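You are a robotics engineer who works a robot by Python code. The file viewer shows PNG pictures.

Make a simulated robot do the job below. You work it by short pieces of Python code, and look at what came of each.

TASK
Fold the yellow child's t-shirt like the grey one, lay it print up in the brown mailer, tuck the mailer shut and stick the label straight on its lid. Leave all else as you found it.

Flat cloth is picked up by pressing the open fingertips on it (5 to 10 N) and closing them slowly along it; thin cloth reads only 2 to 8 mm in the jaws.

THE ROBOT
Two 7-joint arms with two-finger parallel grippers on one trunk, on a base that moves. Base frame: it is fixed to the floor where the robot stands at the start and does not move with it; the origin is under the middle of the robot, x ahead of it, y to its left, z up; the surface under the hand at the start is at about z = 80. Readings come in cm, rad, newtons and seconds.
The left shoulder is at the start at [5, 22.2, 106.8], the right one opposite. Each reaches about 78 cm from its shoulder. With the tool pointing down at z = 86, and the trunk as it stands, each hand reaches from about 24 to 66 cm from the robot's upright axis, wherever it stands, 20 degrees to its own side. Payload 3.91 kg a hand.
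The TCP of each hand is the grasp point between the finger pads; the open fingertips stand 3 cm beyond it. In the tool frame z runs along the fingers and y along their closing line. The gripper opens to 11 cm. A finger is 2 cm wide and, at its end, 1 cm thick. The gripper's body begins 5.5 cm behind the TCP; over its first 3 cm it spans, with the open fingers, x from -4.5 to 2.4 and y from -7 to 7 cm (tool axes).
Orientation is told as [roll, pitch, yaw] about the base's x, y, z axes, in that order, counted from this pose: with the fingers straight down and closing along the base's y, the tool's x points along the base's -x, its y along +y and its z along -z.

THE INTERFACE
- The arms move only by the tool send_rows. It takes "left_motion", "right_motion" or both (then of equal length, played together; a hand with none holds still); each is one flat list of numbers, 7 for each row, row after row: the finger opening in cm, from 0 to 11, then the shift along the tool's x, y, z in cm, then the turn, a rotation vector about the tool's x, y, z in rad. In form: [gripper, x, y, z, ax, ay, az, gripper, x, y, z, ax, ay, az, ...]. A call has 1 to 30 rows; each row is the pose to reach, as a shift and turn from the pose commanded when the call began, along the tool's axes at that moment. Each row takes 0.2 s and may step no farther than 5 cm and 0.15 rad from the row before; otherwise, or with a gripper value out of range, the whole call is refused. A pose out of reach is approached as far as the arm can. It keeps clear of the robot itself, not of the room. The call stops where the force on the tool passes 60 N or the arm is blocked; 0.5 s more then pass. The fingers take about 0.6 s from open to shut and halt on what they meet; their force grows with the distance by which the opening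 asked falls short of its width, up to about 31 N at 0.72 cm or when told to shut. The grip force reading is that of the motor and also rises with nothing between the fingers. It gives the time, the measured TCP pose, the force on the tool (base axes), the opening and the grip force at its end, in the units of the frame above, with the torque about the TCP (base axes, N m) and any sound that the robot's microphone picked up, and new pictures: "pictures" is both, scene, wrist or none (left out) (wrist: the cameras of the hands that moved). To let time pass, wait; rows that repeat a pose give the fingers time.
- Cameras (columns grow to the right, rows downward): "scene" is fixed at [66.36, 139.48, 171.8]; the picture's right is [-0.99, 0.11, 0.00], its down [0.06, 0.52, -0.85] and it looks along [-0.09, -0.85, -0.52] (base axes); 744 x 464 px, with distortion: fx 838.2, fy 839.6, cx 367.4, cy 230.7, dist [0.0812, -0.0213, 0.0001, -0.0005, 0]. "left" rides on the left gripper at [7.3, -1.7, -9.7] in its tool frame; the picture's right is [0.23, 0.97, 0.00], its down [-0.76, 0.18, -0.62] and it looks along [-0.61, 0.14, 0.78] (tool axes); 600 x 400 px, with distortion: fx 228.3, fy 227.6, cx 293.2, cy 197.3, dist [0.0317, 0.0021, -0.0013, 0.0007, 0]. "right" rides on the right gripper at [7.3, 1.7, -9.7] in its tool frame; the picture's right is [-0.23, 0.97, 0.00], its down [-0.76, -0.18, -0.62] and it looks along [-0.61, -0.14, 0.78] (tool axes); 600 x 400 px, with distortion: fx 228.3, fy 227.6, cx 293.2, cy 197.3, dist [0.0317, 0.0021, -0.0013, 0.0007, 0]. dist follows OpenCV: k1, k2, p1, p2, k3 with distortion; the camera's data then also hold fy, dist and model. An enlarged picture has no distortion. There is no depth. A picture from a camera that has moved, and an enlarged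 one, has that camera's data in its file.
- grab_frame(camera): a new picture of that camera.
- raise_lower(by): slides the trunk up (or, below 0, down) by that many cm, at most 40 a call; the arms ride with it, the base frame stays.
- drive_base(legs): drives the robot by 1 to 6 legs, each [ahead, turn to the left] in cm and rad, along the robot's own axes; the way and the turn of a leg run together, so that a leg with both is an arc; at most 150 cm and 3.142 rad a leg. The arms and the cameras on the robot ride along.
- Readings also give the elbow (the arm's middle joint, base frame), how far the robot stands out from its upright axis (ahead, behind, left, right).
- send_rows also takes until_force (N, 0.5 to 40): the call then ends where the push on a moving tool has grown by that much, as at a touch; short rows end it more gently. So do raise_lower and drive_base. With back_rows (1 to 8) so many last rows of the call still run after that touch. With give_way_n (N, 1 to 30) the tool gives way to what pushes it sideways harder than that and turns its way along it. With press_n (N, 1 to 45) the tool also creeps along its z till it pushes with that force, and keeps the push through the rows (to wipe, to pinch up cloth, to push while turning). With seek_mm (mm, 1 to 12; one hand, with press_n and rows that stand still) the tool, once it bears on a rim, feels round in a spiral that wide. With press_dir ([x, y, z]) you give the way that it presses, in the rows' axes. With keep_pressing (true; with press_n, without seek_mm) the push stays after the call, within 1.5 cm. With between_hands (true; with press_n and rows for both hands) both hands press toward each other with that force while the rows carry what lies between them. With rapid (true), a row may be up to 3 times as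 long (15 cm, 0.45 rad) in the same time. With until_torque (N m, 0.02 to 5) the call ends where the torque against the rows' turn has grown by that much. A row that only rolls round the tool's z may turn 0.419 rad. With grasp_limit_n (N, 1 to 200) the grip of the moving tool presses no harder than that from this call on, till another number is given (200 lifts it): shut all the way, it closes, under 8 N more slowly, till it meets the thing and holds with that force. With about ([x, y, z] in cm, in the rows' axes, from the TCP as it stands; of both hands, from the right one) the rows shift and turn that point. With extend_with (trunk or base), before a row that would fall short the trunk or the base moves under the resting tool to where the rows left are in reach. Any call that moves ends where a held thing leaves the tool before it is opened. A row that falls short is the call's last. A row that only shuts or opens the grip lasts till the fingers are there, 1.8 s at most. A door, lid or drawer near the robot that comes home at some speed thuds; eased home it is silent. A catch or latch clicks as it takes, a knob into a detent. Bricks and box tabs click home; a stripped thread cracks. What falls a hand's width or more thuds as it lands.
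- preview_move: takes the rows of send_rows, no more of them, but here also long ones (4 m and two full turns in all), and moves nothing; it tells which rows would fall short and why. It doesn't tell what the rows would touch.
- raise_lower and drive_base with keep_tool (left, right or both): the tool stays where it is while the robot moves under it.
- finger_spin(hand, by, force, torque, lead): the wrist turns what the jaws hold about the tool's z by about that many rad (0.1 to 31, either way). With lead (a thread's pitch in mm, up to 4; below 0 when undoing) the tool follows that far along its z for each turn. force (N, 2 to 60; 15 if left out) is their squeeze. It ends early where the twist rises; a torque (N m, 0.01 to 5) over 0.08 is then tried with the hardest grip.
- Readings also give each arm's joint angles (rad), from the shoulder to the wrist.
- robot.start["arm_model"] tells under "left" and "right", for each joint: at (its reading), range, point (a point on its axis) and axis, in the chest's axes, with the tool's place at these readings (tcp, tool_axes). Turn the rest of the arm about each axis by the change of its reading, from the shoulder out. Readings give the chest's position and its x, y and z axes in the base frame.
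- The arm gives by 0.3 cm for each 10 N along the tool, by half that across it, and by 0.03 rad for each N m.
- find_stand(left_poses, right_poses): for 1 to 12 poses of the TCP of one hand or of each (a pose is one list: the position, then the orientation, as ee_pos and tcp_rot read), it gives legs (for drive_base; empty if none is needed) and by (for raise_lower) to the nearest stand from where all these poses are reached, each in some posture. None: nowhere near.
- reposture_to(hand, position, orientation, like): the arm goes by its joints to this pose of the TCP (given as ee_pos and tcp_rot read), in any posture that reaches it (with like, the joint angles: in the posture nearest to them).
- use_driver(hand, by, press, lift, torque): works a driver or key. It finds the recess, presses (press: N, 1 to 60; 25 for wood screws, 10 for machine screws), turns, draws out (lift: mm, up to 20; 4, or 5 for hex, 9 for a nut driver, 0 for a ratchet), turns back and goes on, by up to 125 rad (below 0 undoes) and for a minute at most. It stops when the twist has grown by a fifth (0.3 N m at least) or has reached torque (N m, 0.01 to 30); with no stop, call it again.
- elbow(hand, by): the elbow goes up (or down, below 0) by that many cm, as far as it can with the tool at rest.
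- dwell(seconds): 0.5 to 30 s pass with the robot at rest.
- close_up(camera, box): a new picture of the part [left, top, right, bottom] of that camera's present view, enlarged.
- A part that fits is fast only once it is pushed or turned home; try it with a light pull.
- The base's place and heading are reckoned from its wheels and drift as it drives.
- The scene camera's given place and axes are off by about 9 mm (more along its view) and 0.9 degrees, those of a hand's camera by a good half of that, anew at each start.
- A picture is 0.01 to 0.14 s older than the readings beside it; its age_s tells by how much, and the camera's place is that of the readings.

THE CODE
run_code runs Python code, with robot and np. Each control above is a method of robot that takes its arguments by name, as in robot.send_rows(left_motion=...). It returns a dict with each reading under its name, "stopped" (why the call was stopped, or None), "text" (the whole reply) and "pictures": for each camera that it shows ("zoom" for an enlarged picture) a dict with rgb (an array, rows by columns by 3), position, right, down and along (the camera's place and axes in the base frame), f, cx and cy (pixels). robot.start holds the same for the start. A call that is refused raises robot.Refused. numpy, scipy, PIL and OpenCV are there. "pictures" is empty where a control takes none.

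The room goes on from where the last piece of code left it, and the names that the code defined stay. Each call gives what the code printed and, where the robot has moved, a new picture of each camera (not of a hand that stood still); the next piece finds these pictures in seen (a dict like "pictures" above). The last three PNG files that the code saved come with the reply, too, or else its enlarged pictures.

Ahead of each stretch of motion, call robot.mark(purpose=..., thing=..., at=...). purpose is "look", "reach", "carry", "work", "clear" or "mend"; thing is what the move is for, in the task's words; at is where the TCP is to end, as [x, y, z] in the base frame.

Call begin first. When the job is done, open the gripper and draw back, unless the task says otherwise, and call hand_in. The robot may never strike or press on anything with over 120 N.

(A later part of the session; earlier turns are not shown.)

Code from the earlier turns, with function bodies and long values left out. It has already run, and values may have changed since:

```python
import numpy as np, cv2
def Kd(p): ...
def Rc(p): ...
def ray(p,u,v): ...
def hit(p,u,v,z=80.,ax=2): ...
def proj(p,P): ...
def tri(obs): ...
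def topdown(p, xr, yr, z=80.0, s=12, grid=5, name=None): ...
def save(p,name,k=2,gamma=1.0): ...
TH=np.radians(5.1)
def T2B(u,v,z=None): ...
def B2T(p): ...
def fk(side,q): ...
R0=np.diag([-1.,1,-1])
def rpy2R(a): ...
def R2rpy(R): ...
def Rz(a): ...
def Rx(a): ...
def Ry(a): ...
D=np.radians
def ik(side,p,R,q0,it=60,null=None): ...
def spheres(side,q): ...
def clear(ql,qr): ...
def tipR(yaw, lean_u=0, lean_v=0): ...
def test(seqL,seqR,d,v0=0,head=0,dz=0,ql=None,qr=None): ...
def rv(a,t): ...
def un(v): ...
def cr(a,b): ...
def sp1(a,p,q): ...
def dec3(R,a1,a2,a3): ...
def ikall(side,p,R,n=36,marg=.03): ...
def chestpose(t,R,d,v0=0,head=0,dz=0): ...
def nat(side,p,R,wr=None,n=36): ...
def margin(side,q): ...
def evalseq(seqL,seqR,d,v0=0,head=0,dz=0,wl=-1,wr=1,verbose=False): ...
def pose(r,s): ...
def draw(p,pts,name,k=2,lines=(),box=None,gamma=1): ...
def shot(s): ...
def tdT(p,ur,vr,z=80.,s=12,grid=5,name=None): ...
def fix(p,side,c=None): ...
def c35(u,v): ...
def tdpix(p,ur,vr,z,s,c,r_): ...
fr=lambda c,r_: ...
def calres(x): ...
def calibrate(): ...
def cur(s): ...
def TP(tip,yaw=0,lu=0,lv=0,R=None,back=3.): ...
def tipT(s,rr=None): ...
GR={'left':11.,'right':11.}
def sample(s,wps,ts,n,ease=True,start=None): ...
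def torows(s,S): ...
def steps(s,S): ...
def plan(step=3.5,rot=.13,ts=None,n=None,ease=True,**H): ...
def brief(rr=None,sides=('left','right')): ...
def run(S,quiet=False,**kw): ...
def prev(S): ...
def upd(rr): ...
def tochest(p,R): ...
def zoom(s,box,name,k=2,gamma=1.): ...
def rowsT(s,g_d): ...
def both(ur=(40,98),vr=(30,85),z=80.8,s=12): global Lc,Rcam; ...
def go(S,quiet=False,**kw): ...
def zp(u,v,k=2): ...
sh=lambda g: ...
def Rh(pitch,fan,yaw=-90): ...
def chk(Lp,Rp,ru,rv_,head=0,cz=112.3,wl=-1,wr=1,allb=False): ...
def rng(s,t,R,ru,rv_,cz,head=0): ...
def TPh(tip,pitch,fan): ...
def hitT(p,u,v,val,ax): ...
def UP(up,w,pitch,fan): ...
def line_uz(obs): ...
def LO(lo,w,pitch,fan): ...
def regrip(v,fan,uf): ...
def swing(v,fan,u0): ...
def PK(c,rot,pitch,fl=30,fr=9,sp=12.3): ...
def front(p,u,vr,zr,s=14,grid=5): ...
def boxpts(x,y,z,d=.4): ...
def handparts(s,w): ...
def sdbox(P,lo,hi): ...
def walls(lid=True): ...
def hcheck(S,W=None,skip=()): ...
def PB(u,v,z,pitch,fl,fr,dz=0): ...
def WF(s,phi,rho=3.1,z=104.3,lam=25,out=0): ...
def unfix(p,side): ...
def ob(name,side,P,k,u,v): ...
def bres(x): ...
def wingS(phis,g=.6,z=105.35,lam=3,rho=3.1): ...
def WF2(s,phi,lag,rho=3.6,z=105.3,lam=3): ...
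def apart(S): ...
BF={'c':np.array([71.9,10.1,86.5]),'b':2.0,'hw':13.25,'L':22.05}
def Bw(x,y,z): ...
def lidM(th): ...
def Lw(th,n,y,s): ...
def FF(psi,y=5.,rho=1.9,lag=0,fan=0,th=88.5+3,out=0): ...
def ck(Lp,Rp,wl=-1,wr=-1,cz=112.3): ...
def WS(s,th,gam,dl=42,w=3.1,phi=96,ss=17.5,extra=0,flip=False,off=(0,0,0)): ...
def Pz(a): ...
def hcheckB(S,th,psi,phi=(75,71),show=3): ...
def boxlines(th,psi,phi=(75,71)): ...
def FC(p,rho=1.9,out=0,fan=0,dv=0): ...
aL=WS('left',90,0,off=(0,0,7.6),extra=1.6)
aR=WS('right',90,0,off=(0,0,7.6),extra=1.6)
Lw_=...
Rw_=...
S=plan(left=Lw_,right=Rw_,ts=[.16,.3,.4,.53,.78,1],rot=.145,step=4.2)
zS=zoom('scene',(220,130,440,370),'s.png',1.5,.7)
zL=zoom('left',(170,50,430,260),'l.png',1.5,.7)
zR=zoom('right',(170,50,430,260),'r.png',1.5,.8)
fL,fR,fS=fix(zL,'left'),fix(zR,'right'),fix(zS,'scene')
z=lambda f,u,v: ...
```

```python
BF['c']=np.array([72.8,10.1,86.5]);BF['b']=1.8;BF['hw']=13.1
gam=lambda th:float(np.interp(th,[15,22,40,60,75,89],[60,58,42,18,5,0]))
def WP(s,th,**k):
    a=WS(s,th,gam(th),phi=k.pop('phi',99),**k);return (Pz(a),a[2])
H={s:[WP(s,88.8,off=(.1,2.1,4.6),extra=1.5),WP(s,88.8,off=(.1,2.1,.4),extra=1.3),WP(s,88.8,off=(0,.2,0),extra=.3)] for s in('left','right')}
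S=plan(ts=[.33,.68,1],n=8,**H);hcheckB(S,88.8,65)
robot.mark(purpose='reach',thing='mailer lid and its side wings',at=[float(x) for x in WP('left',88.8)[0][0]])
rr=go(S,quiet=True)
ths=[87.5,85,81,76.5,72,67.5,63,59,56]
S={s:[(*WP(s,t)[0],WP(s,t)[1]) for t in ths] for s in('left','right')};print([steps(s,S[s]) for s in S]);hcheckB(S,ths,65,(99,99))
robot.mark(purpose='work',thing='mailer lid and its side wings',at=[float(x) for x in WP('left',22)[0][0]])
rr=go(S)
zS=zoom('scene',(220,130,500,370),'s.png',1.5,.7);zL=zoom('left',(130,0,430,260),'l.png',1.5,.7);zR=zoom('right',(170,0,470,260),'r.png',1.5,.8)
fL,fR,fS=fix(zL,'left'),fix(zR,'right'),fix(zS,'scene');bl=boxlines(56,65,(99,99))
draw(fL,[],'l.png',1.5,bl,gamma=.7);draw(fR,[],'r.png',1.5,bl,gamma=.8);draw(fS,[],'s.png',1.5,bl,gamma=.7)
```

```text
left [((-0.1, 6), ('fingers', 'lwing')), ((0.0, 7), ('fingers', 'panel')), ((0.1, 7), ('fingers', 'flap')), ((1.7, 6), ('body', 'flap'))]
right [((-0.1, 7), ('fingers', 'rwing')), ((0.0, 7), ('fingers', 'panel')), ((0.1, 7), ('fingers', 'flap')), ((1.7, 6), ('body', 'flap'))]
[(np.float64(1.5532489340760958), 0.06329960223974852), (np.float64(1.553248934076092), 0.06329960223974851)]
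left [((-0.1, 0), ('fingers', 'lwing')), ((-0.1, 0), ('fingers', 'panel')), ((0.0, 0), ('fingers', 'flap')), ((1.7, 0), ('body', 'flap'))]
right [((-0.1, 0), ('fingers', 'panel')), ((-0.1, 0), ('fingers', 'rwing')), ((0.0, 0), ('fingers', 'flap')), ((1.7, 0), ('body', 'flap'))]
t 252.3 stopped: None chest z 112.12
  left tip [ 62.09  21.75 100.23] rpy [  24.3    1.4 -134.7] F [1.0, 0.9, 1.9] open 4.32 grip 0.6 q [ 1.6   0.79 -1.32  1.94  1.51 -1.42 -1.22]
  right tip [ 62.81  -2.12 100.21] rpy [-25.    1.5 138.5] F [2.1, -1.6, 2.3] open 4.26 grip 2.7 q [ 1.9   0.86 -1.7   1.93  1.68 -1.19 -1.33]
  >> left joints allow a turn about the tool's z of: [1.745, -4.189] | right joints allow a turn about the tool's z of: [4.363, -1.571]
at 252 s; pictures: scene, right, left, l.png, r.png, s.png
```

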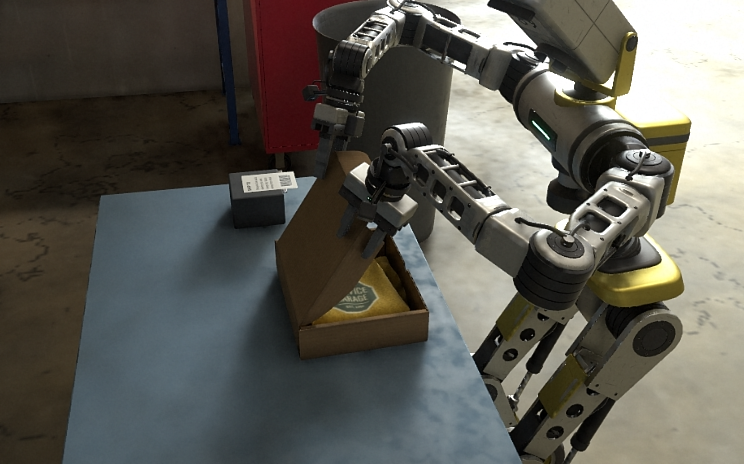

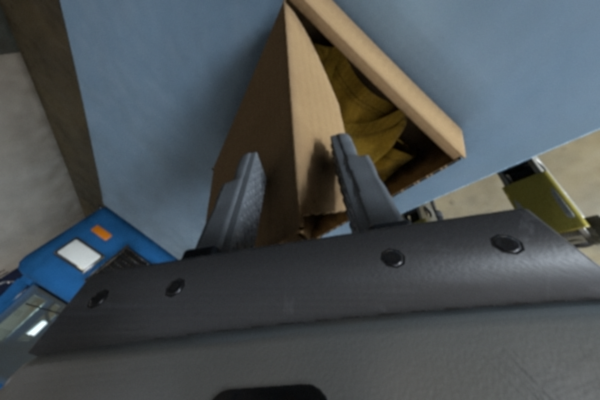

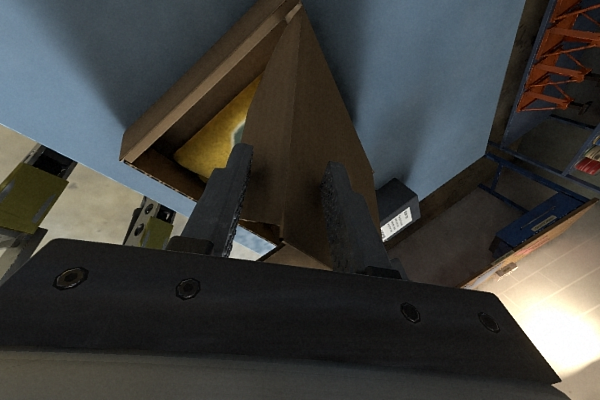

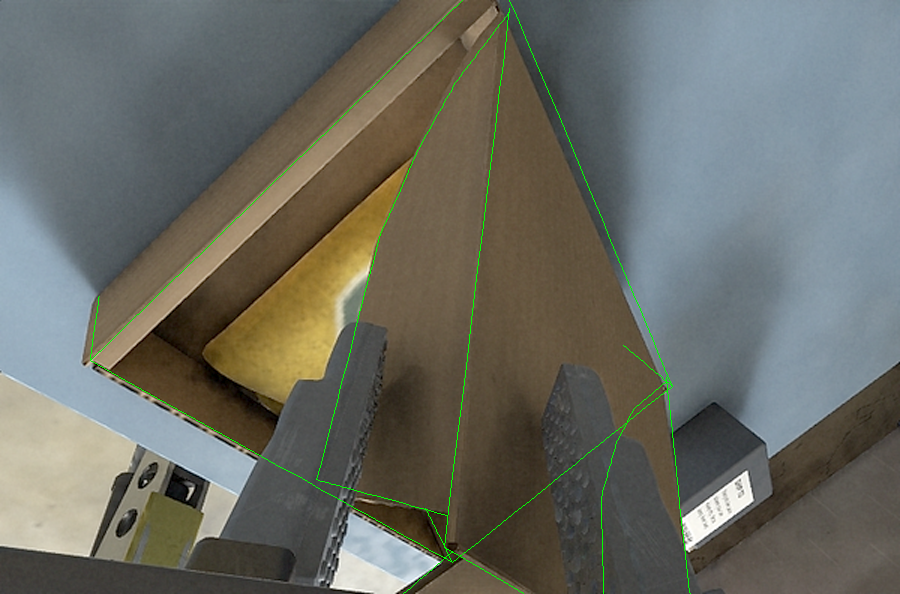

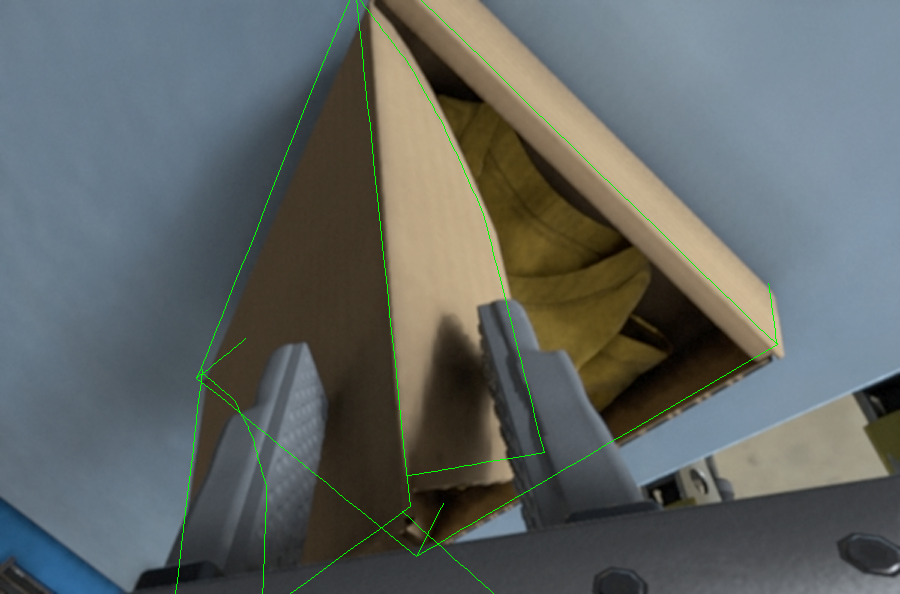

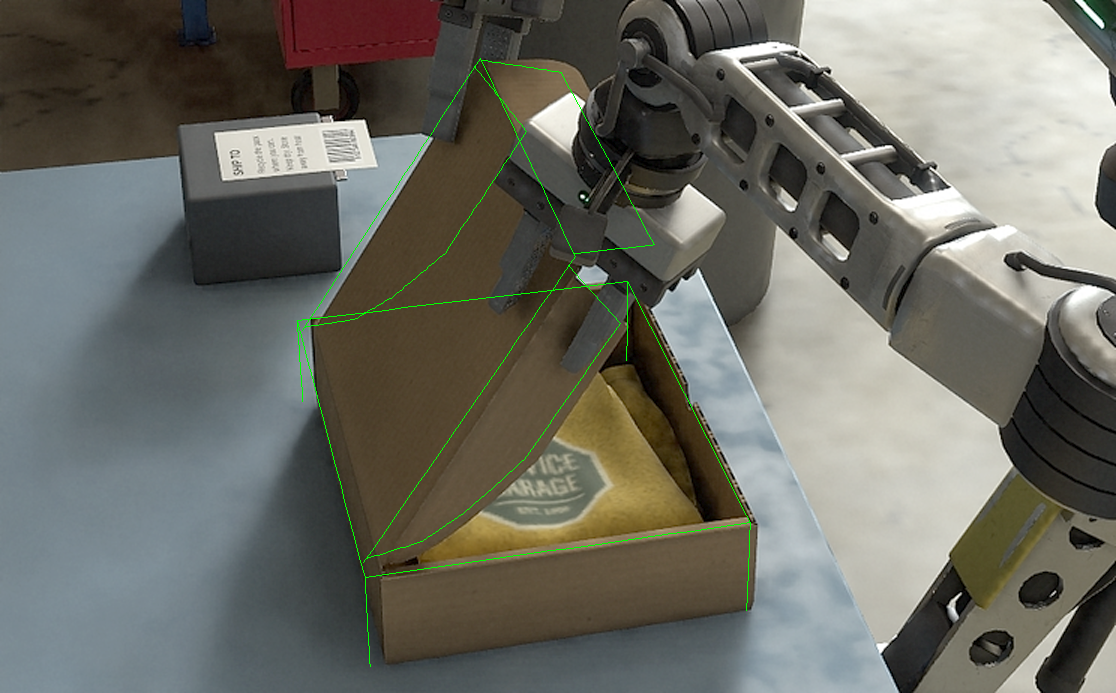

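```python
BF['c']=np.array([72.35,10.1,86.5])
seq=[(54.5,99),(51,99),(47,99),(43,99),(39,99),(35,99),(31.5,98),(28.5,96),(26.3,91),(25,85)]
S={s:[(*WP(s,t,phi=ph)[0],WP(s,t,phi=ph)[1]) for t,ph in seq] for s in('left','right')};print([steps(s,S[s]) for s in S]);hcheckB(S,[t for t,_ in seq],65,(90,90))
rr=go(S)
zS=zoom('scene',(220,130,500,370),'s.png',1.5,.7);zL=zoom('left',(130,0,430,260),'l.png',1.5,.7);zR=zoom('right',(170,0,470,260),'r.png',1.5,.8)
fL,fR,fS=fix(zL,'left'),fix(zR,'right'),fix(zS,'scene');bl=boxlines(25,65,(90,90))
draw(fL,[],'l.png',1.5,bl,gamma=.7);draw(fR,[],'r.png',1.5,bl,gamma=.8);draw(fS,[],'s.png',1.5,bl,gamma=.7)
```

```text
[(np.float64(1.2739495624515114), 0.06374686261154115), (np.float64(1.2739495624515123), 0.06374686261154114)]
left [((-0.1, 0), ('fingers', 'panel')), ((-0.1, 7), ('fingers', 'lwing')), ((1.4, 0), ('fingers', 'flap')), ((2.7, 0), ('body', 'flap'))]
right [((-0.1, 0), ('fingers', 'panel')), ((-0.1, 7), ('fingers', 'rwing')), ((1.4, 0), ('fingers', 'flap')), ((2.7, 0), ('body', 'flap'))]
t 254.7 stopped: None chest z 112.26
  left tip [56.32 21.92 92.57] rpy [  42.6   -0.1 -153.4] F [0.6, 0.6, 4.2] open 4.32 grip 0.4 q [ 1.24  1.14 -1.33  2.2   1.5  -0.86 -1.68]
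  right tip [57.08 -2.76 92.59] rpy [-42.4  -0.3 156.7] F [-0.4, 1.8, 1.9] open 4.22 grip 0.3 q [ 1.58  1.2  -1.71  2.16  1.7  -0.74 -1.85]
  >> left joints allow a turn about the tool's z of: [1.222, -4.712] | right joints allow a turn about the tool's z of: [4.887, -1.047]
at 255 s; pictures: scene, right, left, l.png, r.png, s.png
```

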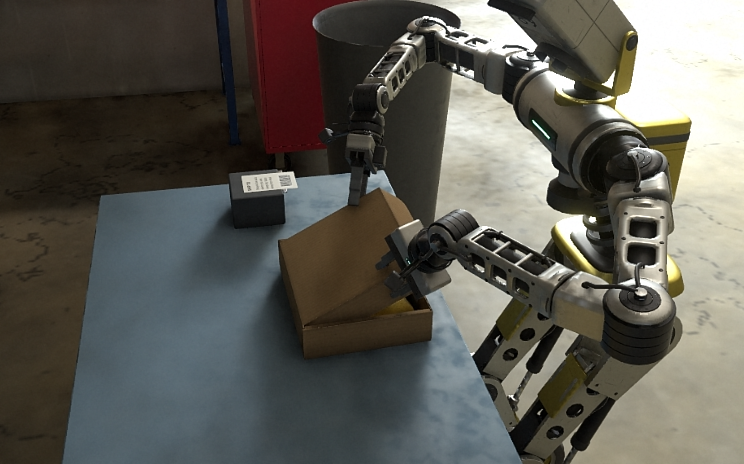

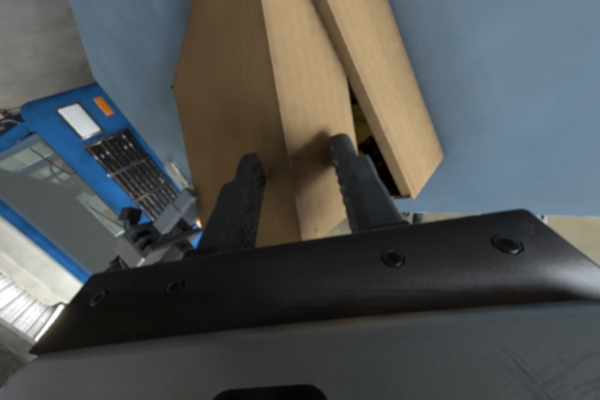

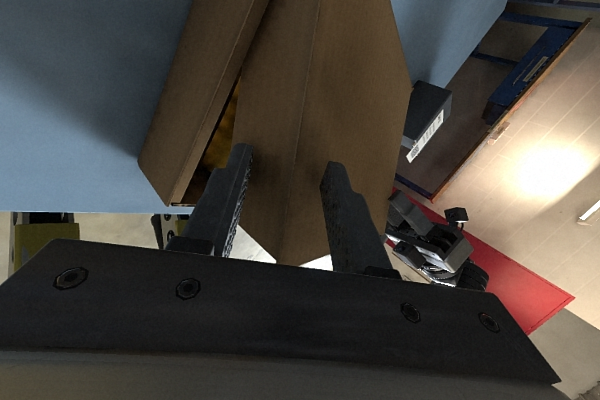

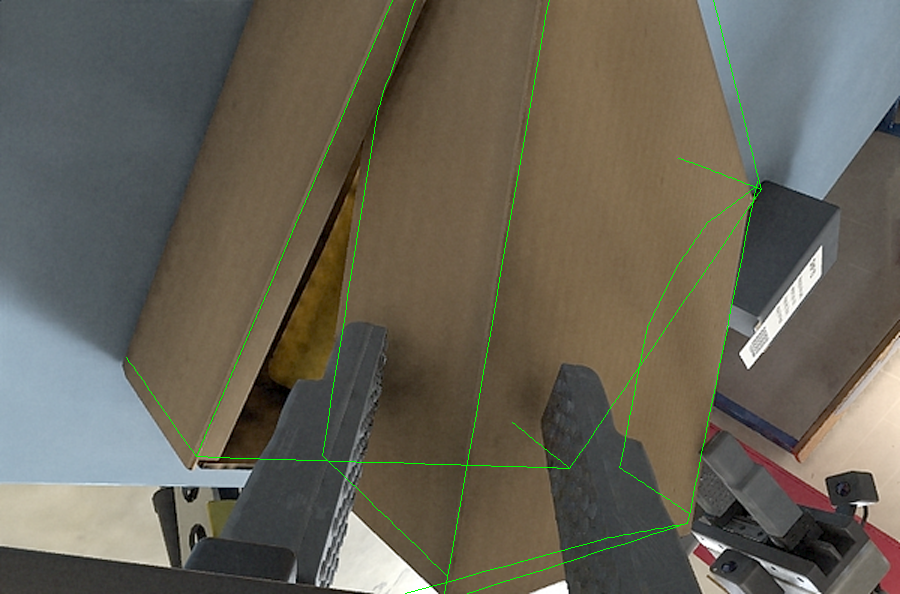

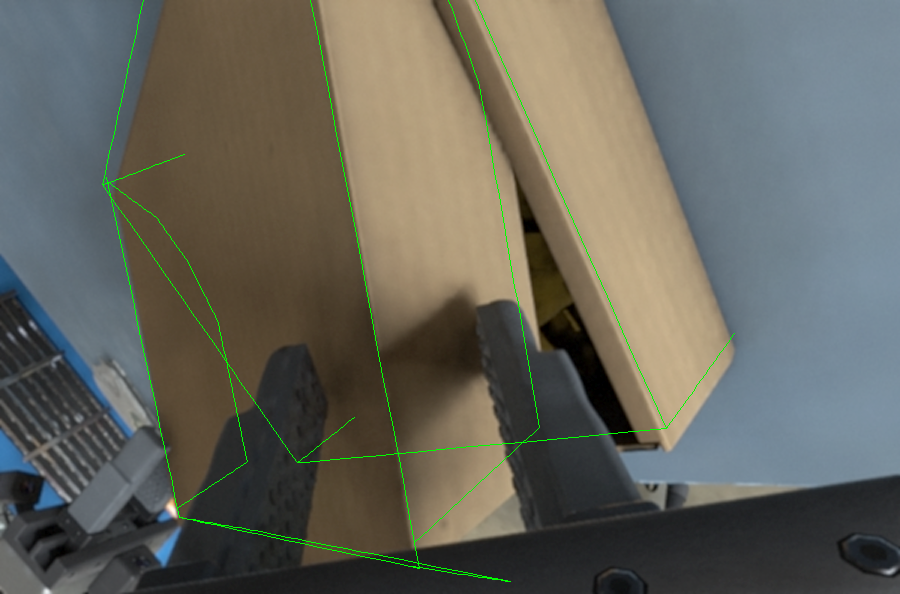

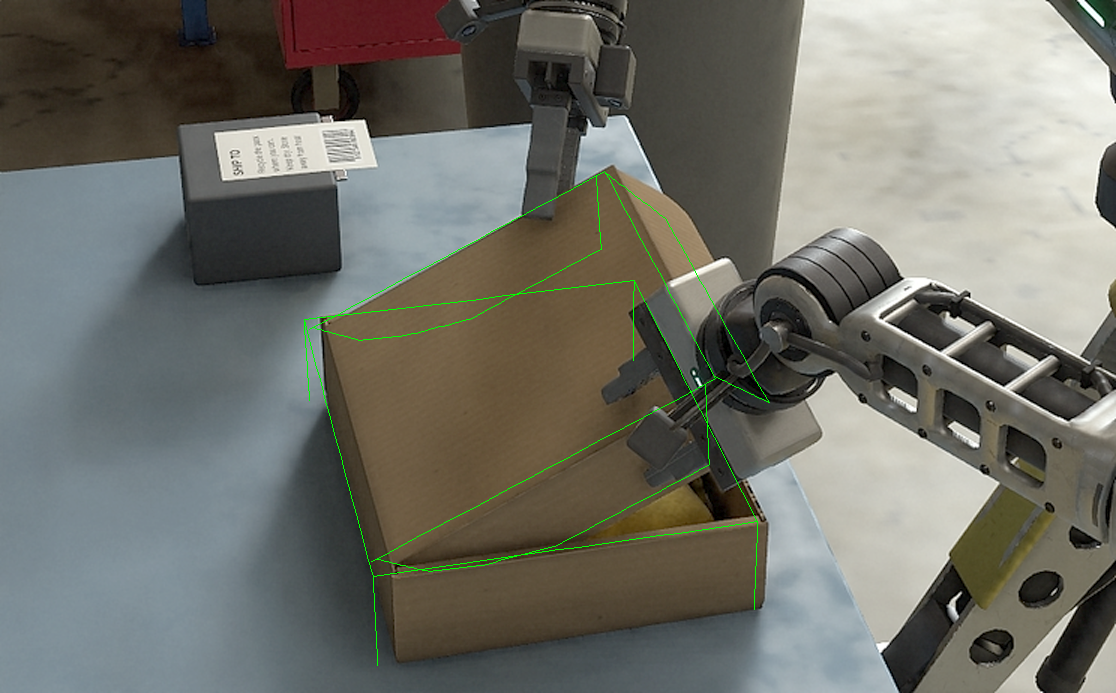

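```python
for nm,f,px,zz in(('FL',fL,(190,468),86.45),('FLb',fL,(123,368),80.1),('FR',fR,(666,451),86.45),('FRb',fR,(735,352),80.1),('FLs',fS,(767,521),86.45),('BLs',fS,(393,575),86.45),('BRs',fS,(321,318),86.45),('BR',fL,(757,196),86.45)):
    print(nm,hitT(f,*zp(*px,1.5),zz,2).round(2))
BF['c']=np.array([71.7,10.1,86.5])
def VG(th,psi,a=2.9,b=2.9,y=-.5,extra=0,up=0,fan=0):
    "right jaws straddle the flap's crease"
    L=BF['L'];f=np.array([-np.sin(D(psi)),0,np.cos(D(psi))]);nf=np.array([np.cos(D(psi)),0,np.sin(D(psi))])
    P1=Lw(th,.15,y,L-a);P2=Lw(th,0,y,L)+lidM(th)@(b*f+.15*nf);c=P1-P2;o=np.linalg.norm(c);p=np.degrees(np.arcsin(c[2]/o))
    R=Rz(D(BF['b']))@Ry(-D(p))@Rx(-D(fan))@Rz(D(90))@R0
    return (P1+P2)/2-R[:,2]*(up-.08),R,o+extra
def BK(du=0,z=83.3,y=2,lean=0):
    "left jaws, open, behind the back wall"
    R=Rz(D(BF['b']))@Ry(-D(lean))@Rz(D(180))@R0;return Bw(.2+1+du,y,z-86.5),R
for th,ps in((26,65),(21,85),(16,108),(9,100)):
    v=VG(th,ps);print(th,ps,v[0].round(1),v[1][:,2].round(2),round(v[2],2));ck(BK(),v[:2],None,None)
v0=VG(26,65,up=2.2,extra=.6);p_,R_=cur('right');t_=tipT('right');Rt=Rz(-TH)@R_
Rw_=[(TP(t_-Rt[:,2]*3.5+[0,0,.5],R=Rt),4.9),(TP((53.5,2,100),R=Ry(-D(10))@Rx(D(16))@Rz(D(115))@R0),5.3),(Pz(v0),v0[2])]
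S=plan(right=Rw_,ts=[.25,.65,1],rot=.14);hcheckB(S,26,65,(90,90));pl,Rl=cur('left');print(len(S['right']),min(apart({'left':[(pl,Rl,4.3)]*len(S['right']),'right':S['right']})));g=prev(S)
```

```text
FL [49.   23.82 86.45]
FLb [49.01 23.78 80.1 ]
FR [49.49 -4.73 86.45]
FRb [49.61 -4.85 80.1 ]
FLs [48.93 23.84 86.45]
BLs [70.91 24.66 86.45]
BRs [71.8  -4.38 86.45]
BR [72.6  -4.67 86.45]
26 65 [52.1  9.  94.7] [ 0.11  0.   -0.99] 5.05
   l n32 m0.33 q[ 1.5 -0.1 -1.6  0.6  1.5 -1.5 -2.4] el[34. 18. -4.] wr[58.  1. -7.] | r n20 m0.56 q[ 1.9  0.3 -1.7  2.   1.7 -1.4  0. ] el[ 33. -30.   8.] wr[34. -2.  4.] clear 4.1
21 85 [51.8  9.  92.6] [ 0.37  0.01 -0.93] 4.48
   l n32 m0.33 q[ 1.5 -0.1 -1.6  0.6  1.5 -1.5 -2.4] el[34. 18. -4.] wr[58.  1. -7.] | r n28 m0.36 q[ 1.8  0.3 -1.8  2.2  1.4 -1.4  0.3] el[ 33. -29.   7.] wr[28. -2.  1.] clear 6.3
16 108 [52.   9.  90.7] [ 0.62  0.02 -0.79] 3.65
   l n32 m0.33 q[ 1.5 -0.1 -1.6  0.6  1.5 -1.5 -2.4] el[34. 18. -4.] wr[58.  1. -7.] | r n28 m0.22 q[ 1.8  0.2 -1.9  2.3  1.  -1.6  0.6] el[ 34. -27.   5.] wr[23. -2. -4.] clear 8.8
9 100 [51.4  9.  88.3] [ 0.66  0.02 -0.75] 3.96
   l n32 m0.33 q[ 1.5 -0.1 -1.6  0.6  1.5 -1.5 -2.4] el[34. 18. -4.] wr[58.  1. -7.] | r n24 m0.21 q[ 1.7  0.2 -2.   2.3  0.8 -1.6  0.6] el[ 35. -26.   3.] wr[22. -2. -7.] clear 10.6
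right [((0.2, 0), ('fingers', 'panel')), ((0.6, 0), ('fingers', 'rwing')), ((0.8, 10), ('fingers', 'flap'))]
24 8.0
24 rows: every row is in reach
at 255 s; pictures: scene
```

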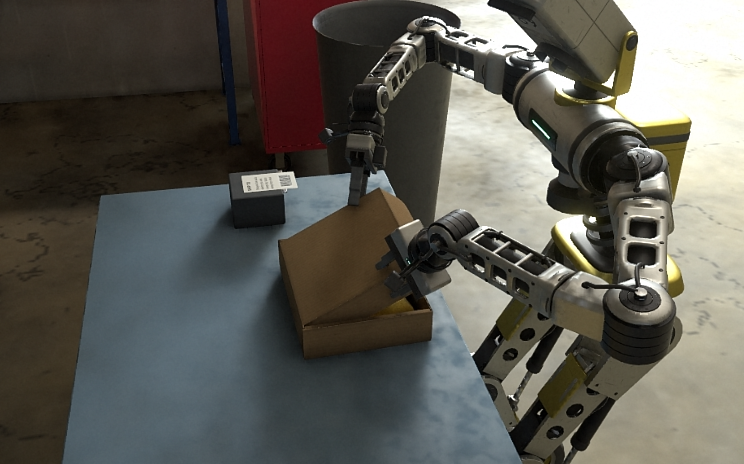

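```python
BF['b']=1.6
VY=-2.5
v0=VG(26,65,y=VY,up=.5,extra=.2,fan=-7)
Rw_=[(TP(t_-Rt[:,2]*3.5+[0,0,.8],R=Rt),4.9),(TP((53.3,2,99.8),R=Ry(-D(10))@Rx(D(18))@Rz(D(113))@R0),5.3),(Pz(VG(26,65,y=VY,up=2.6,fan=-7)),5.4),(Pz(v0),v0[2])]
S=plan(right=Rw_,ts=[.2,.58,.87,1],rot=.145);hcheckB(S,26,65,(90,90));print(len(S['right']))
robot.mark(purpose='reach',thing='tuck flap of the mailer lid',at=[float(x) for x in Pz(v0)[0]])
rr=go(S)
zS=zoom('scene',(260,150,470,370),'s.png',1.5,.7);zR=zoom('right',(130,0,470,260),'r.png',1.5,.8)
fR,fS=fix(zR,'right'),fix(zS,'scene');bl=boxlines(26,65,(90,90))
draw(fR,[],'r.png',1.5,bl,gamma=.8);draw(fS,[],'s.png',1.5,bl,gamma=.7)
```

```text
right [((0.3, 24), ('fingers', 'flap')), ((0.3, 24), ('fingers', 'panel')), ((0.7, 0), ('fingers', 'rwing'))]
25
t 260.1 stopped: None chest z 112.18
  right tip [52.07  6.98 95.12] rpy [-6.4 -6.7 92.5] F [-1.5, -0.2, 2.1] open 5.44 grip 0.0 q [ 1.92  0.49 -1.77  2.05  1.73 -1.28 -0.06]
  >> right joints allow a turn about the tool's z of: [3.665, -2.967]
at 260 s; pictures: scene, right, r.png, s.png
```

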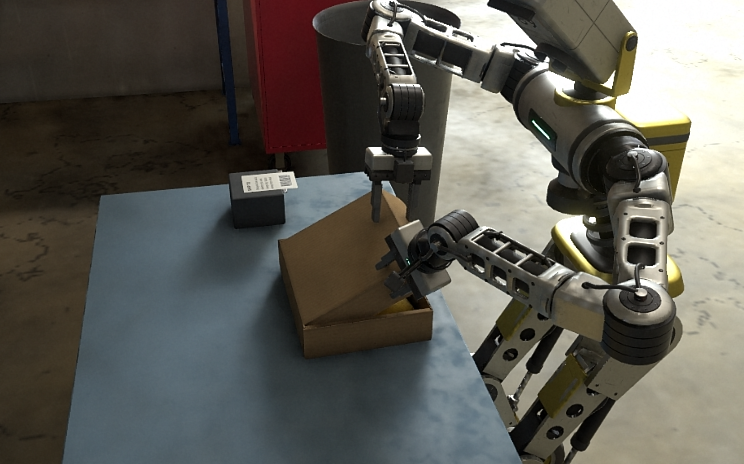

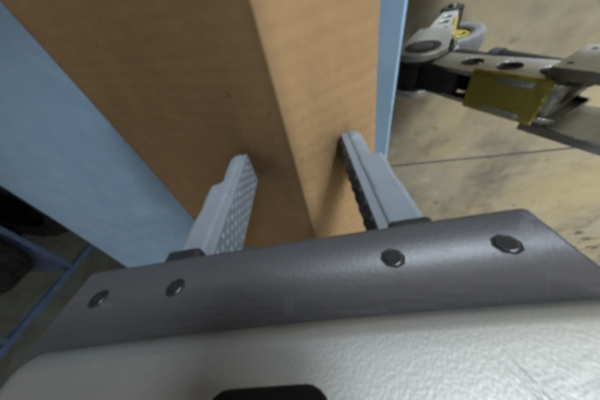

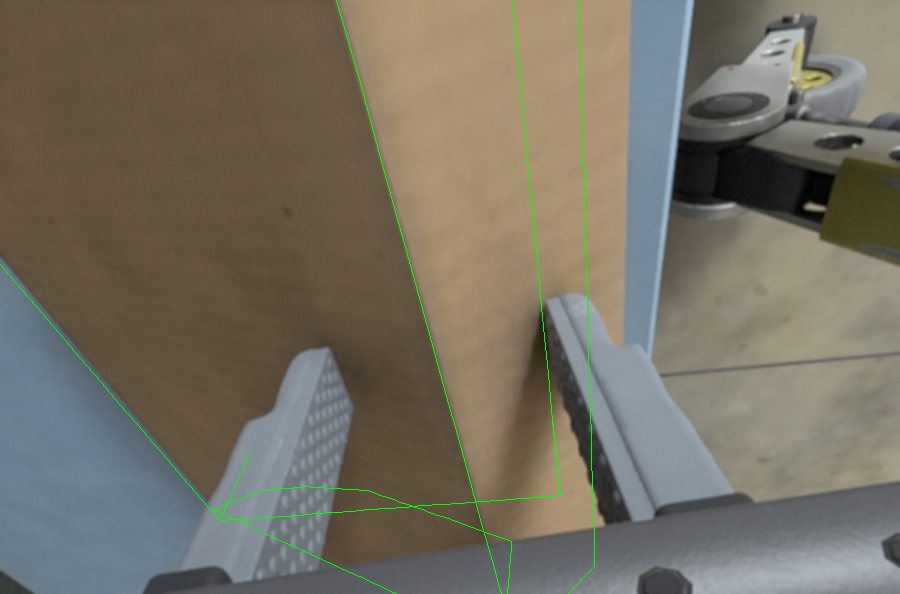

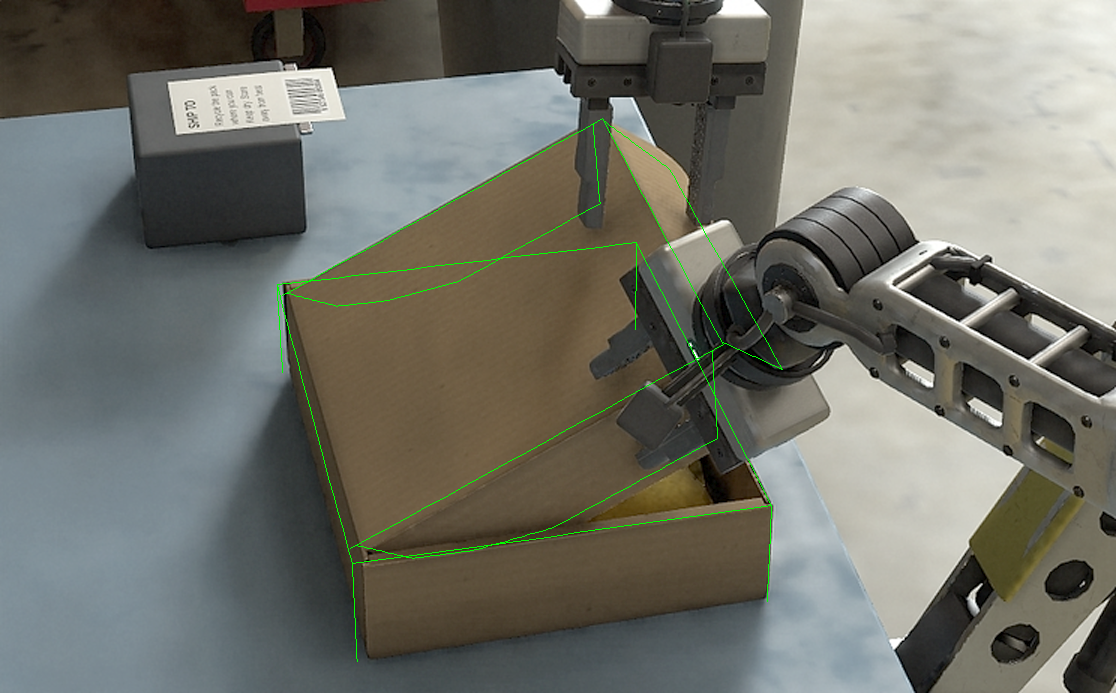

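```python
C=Lw(26,0,VY,BF['L'])
for px in((629,100),(624,330)):
    q=zp(*px,1.5);best=[]
    for zz in np.arange(91,96,.1):
        X=hitT(fR,*q,zz,2);Q=(X-BF['c'])@lidM(26)-[0,0,BF['L']];best.append((np.hypot(Q[0],Q[2]),np.degrees(np.arctan2(-Q[0],Q[2]))))
    print([(round(a,1),round(b)) for a,b in best if 5<a<6.1][::2])
t_=tipT('left');Rt=Rz(-TH)@cur('left')[1]
b0=BK(du=.35)
Lw_=[(TP(t_-Rt[:,2]*3.8+[0,0,.6],R=Rt),5.2),(TP((66,23,96),R=Ry(-D(10))@Rx(-D(18))@Rz(D(-168))@R0),8),(TP(b0[0]+[.9,.8,6.8],R=Ry(-D(3))@b0[1]),11),(Pz(b0),11)]
S=plan(left=Lw_,ts=[.18,.5,.8,1],rot=.14,step=3.2);hcheckB(S,26.5,60,(90,90));pr,Rr=cur('right');print(len(S['left']),min(apart({'right':[(pr,Rr,5.4)]*len(S['left']),'left':S['left']})))
robot.mark(purpose='reach',thing='back wall of the mailer',at=[float(x) for x in Pz(b0)[0]])
rr=go(S)
zS=zoom('scene',(240,150,470,370),'s.png',1.5,.7);pL=shot('left')
fL,fS=fix(pL,'left'),fix(zS,'scene');bl=boxlines(26.5,60,(90,90))
draw(fL,[],'l.png',2,bl,gamma=.7);draw(fS,[],'s.png',1.5,bl,gamma=.7)
```

```text
[(np.float64(6.1), 63), (np.float64(6.0), 62), (np.float64(5.8), 60), (np.float64(5.7), 59), (np.float64(5.5), 57), (np.float64(5.4), 56), (np.float64(5.3), 54), (np.float64(5.2), 52), (np.float64(5.0), 50)]
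[(np.float64(6.0), 62), (np.float64(5.9), 61), (np.float64(5.8), 59), (np.float64(5.6), 58), (np.float64(5.5), 56), (np.float64(5.4), 55), (np.float64(5.2), 53), (np.float64(5.1), 51), (np.float64(5.0), 49)]
left [((0.2, 0), ('fingers', 'panel')), ((0.4, 24), ('fingers', 'back')), ((0.5, 0), ('fingers', 'lwing'))]
25 9.2
t 265.5 stopped: None chest z 112.23
  left tip [73.2  12.12 83.31] rpy [   0.4    0.1 -178.2] F [1.2, -0.7, 0.3] open 11.01 grip 0.0 q [ 1.43 -0.09 -1.52  0.58  1.44 -1.48 -2.45]
  >> left joints allow a turn about the tool's z of: [0.524, -5.411]
at 266 s; pictures: scene, left, l.png, s.png
```

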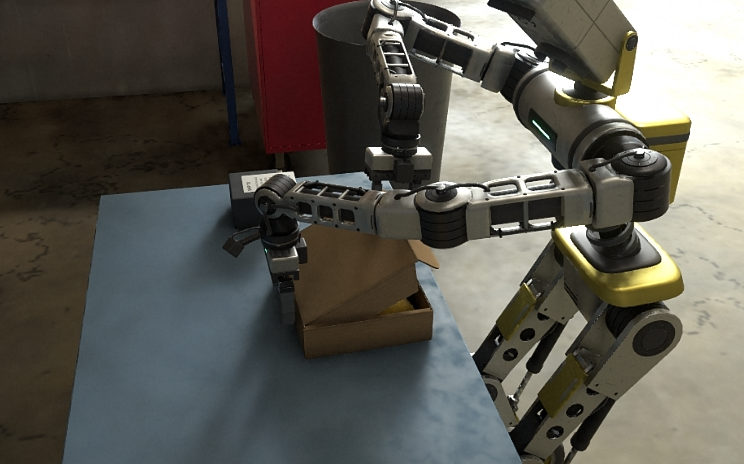

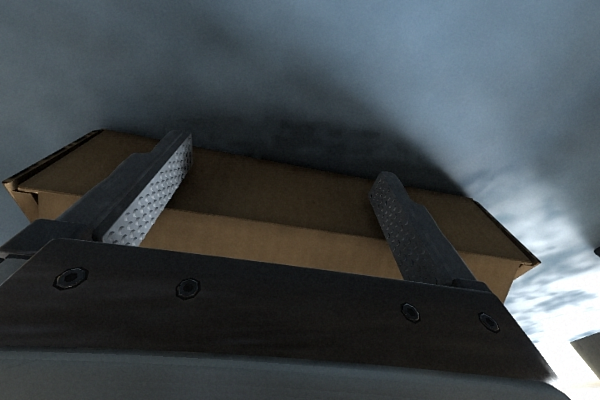

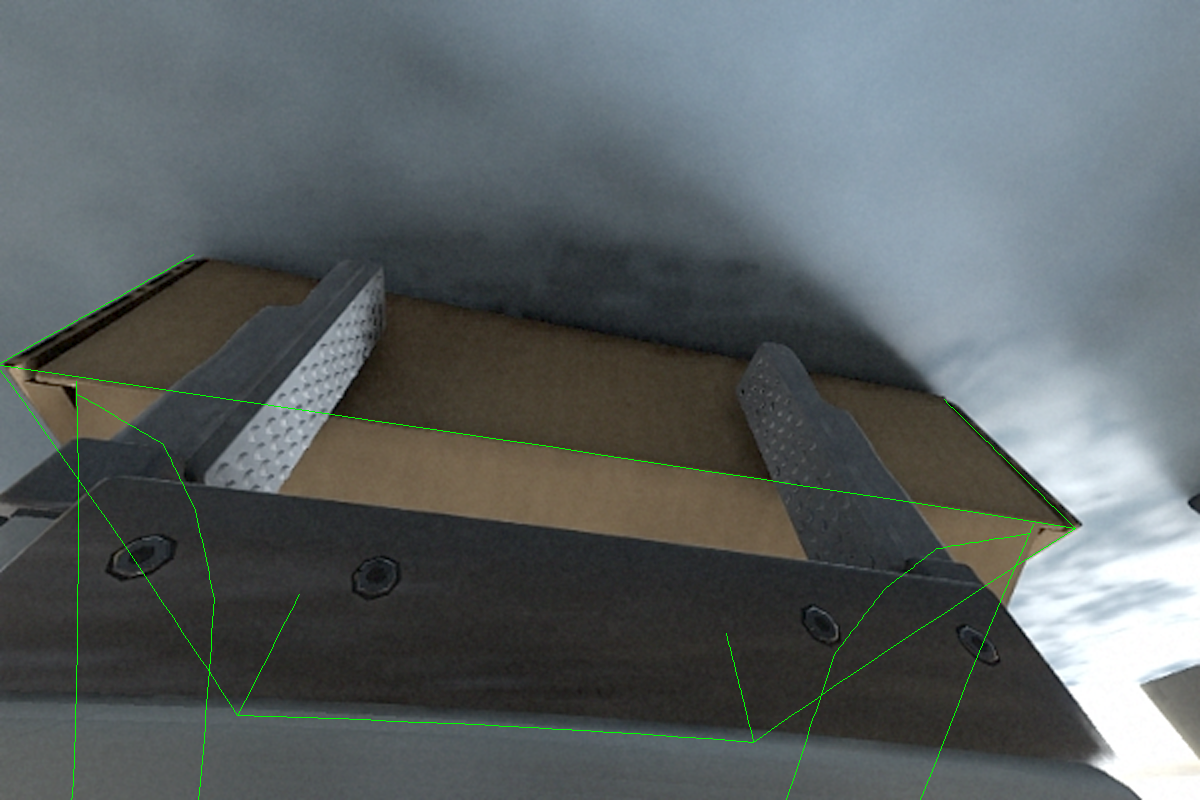

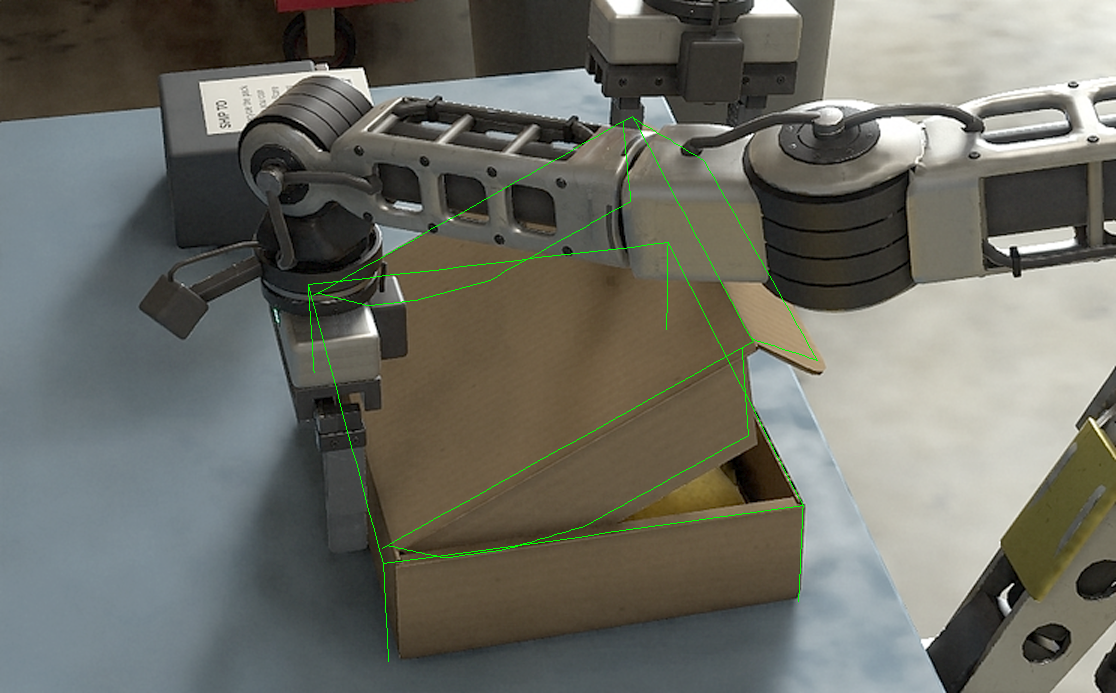

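```python
from scipy.optimize import brentq
rows=[]
for o,th,cu in((5.1,25.5,71.95),(4.78,24,72.1),(4.46,22.3,72.1),(4.14,20.6,72.1),(3.82,19,72.1),(3.5,17.8,72.1)):
    BF['c']=np.array([cu,10.1,86.5]);ps=brentq(lambda p:VG(th,p,3,3)[2]-o,40,130);v=VG(th,ps,3,3,y=VY,fan=-7);rows.append((*Pz(v),o));print(round(ps),th,v[0].round(2))
S={'right':rows};print(steps('right',rows))
if steps('right',rows)[1]>.148:
    S=plan(right=[((p,R),g) for p,R,g in rows],n=12,ease=False);S['right']=[(p,R,rows[i//2][2] if i%2 else (rows[i//2-1][2] if i>1 else GR['right'])) for i,(p,R,g) in enumerate(S['right'])];print(steps('right',S['right']))
robot.mark(purpose='work',thing='tuck flap of the mailer lid',at=[float(x) for x in rows[-1][0]])
rr=go(S)
zS=zoom('scene',(350,230,460,330),'s.png',1.5,.7);zR=zoom('right',(130,0,470,260),'r.png',1.5,.8)
fR,fS=fix(zR,'right'),fix(zS,'scene');bl=boxlines(17.8,112,(90,90))
draw(fR,[],'r.png',1.5,bl,gamma=.8)
```

```text
70 25.5 [52.39  7.06 94.35]
80 24 [52.56  7.06 93.64]
90 22.3 [52.58  7.06 92.94]
99 20.6 [52.62  7.06 92.28]
107 19 [52.68  7.07 91.7 ]
114 17.8 [52.78  7.07 91.29]
(np.float64(0.8725674370629526), 0.12003797171605497)
t 267.3 stopped: None chest z 112.17
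  right tip [52.49  7.12 91.33] rpy [-39.7  -5.7  96.1] F [-6.4, -3.2, 3.7] open 3.55 grip 1.5 q [ 1.91  0.35 -2.02  2.42  0.85 -1.36  0.61]
  >> right joints allow a turn about the tool's z of: [3.316, -4.712]
at 267 s; pictures: scene, right, s.png, r.png
```

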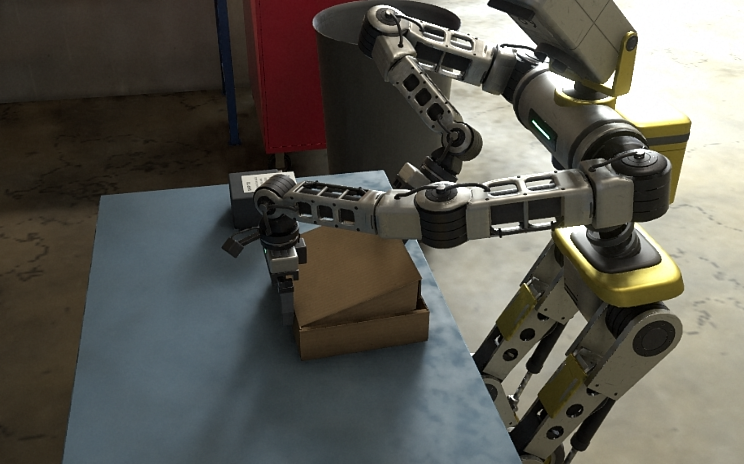

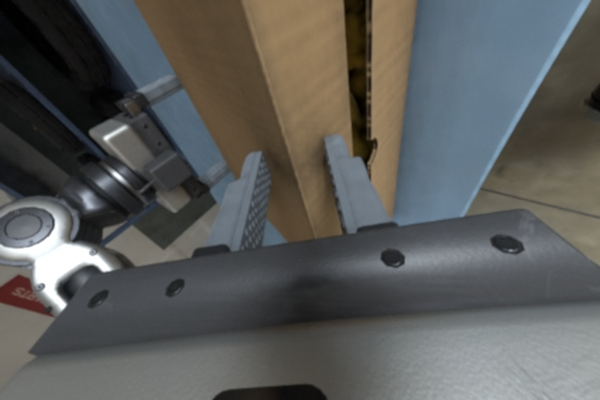

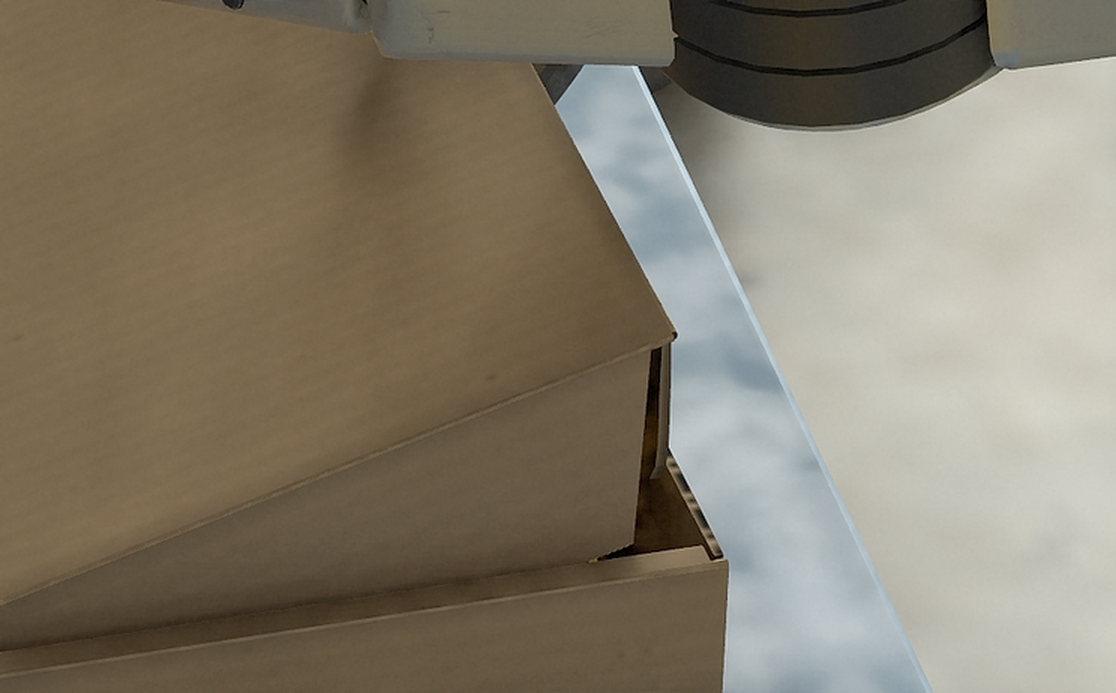

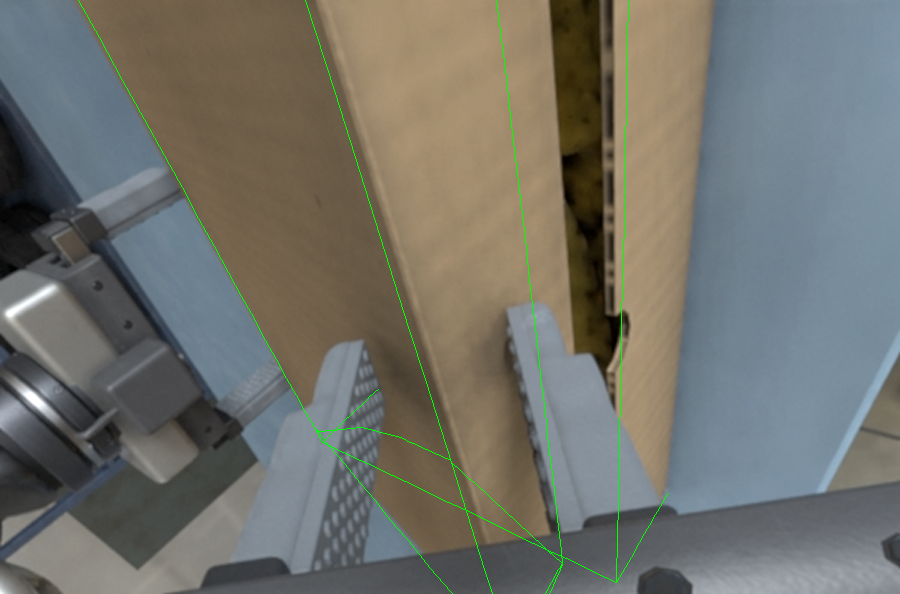

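```python
BF['c']=np.array([72.35,10.1,86.5])
def LP(th,a,p,o,y=VY,dn=0,fan=-7):
    "far fingertip's inner edge on the lid top, a from the crease; hand pitched by p"
    R=Rz(D(BF['b']))@Ry(-D(p))@Rx(-D(fan))@Rz(D(90))@R0;c=Rz(D(BF['b']))@np.array([np.cos(D(p)),0,np.sin(D(p))])
    return TP(Lw(th,.15+dn,y,BF['L']-a)-c*o/2+R[:,2]*.08,R=R)
rows=[]
for th,ps,o in((16.3,110.5,3.55),(14,107,3.55),(11.8,104,3.9),(10.3,101.5,3.9)):
    a=brentq(lambda a:VG(th,ps,a,3)[2]-o,1,5);v=VG(th,ps,a,3,y=VY,fan=-7);rows.append((*Pz(v),o));print(round(a,2),v[0].round(2),np.degrees(np.arcsin(v[1][0,2])).round(1))
for th,p,o,f in((9.8,35,4.4,-6),(9,28,5,-5),(7.8,21,5.5,-4),(6,14,5.5,-3),(4.2,8,5.5,-2),(2.6,4,5.5,-1)):
    rows.append((*LP(th,2.9,p,o,fan=f),o))
S={'right':rows};print(steps('right',rows));hcheckB(S,[16.3,14,11.8,10.3,9.8,9,7.8,6,4.2,2.6],[110,107,104,101,100,98,96,94,92,91],(90,90))
robot.mark(purpose='work',thing='tuck flap of the mailer lid',at=[float(x) for x in LP(0,2.9,0,5.5,fan=0)[0]])
rr=go(S)
zS=zoom('scene',(260,215,470,370),'s.png',1.5,.7)
```

```text
2.79 [52.71  7.06 90.81] 41.1
2.53 [52.34  7.05 90.04] 44.9
2.95 [52.34  7.05 89.22] 40.1
2.79 [52.13  7.04 88.71] 42.1
(np.float64(1.0417433988817113), 0.13763340743585437)
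right [((-0.1, 3), ('fingers', 'flap')), ((-0.1, 8), ('fingers', 'panel')), ((0.1, 3), ('fingers', 'front'))]
t 269.8 stopped: None chest z 112.15
  right tip [50.91  6.96 87.24] rpy [-3.9 -0.7 91.6] F [-1.1, -2.7, 3.3] open 5.47 grip 0.0 q [ 1.83  0.36 -1.94  2.02  1.61 -1.22  0.04]
  >> right joints allow a turn about the tool's z of: [2.967, -2.967]
at 270 s; pictures: scene, right, s.png
```

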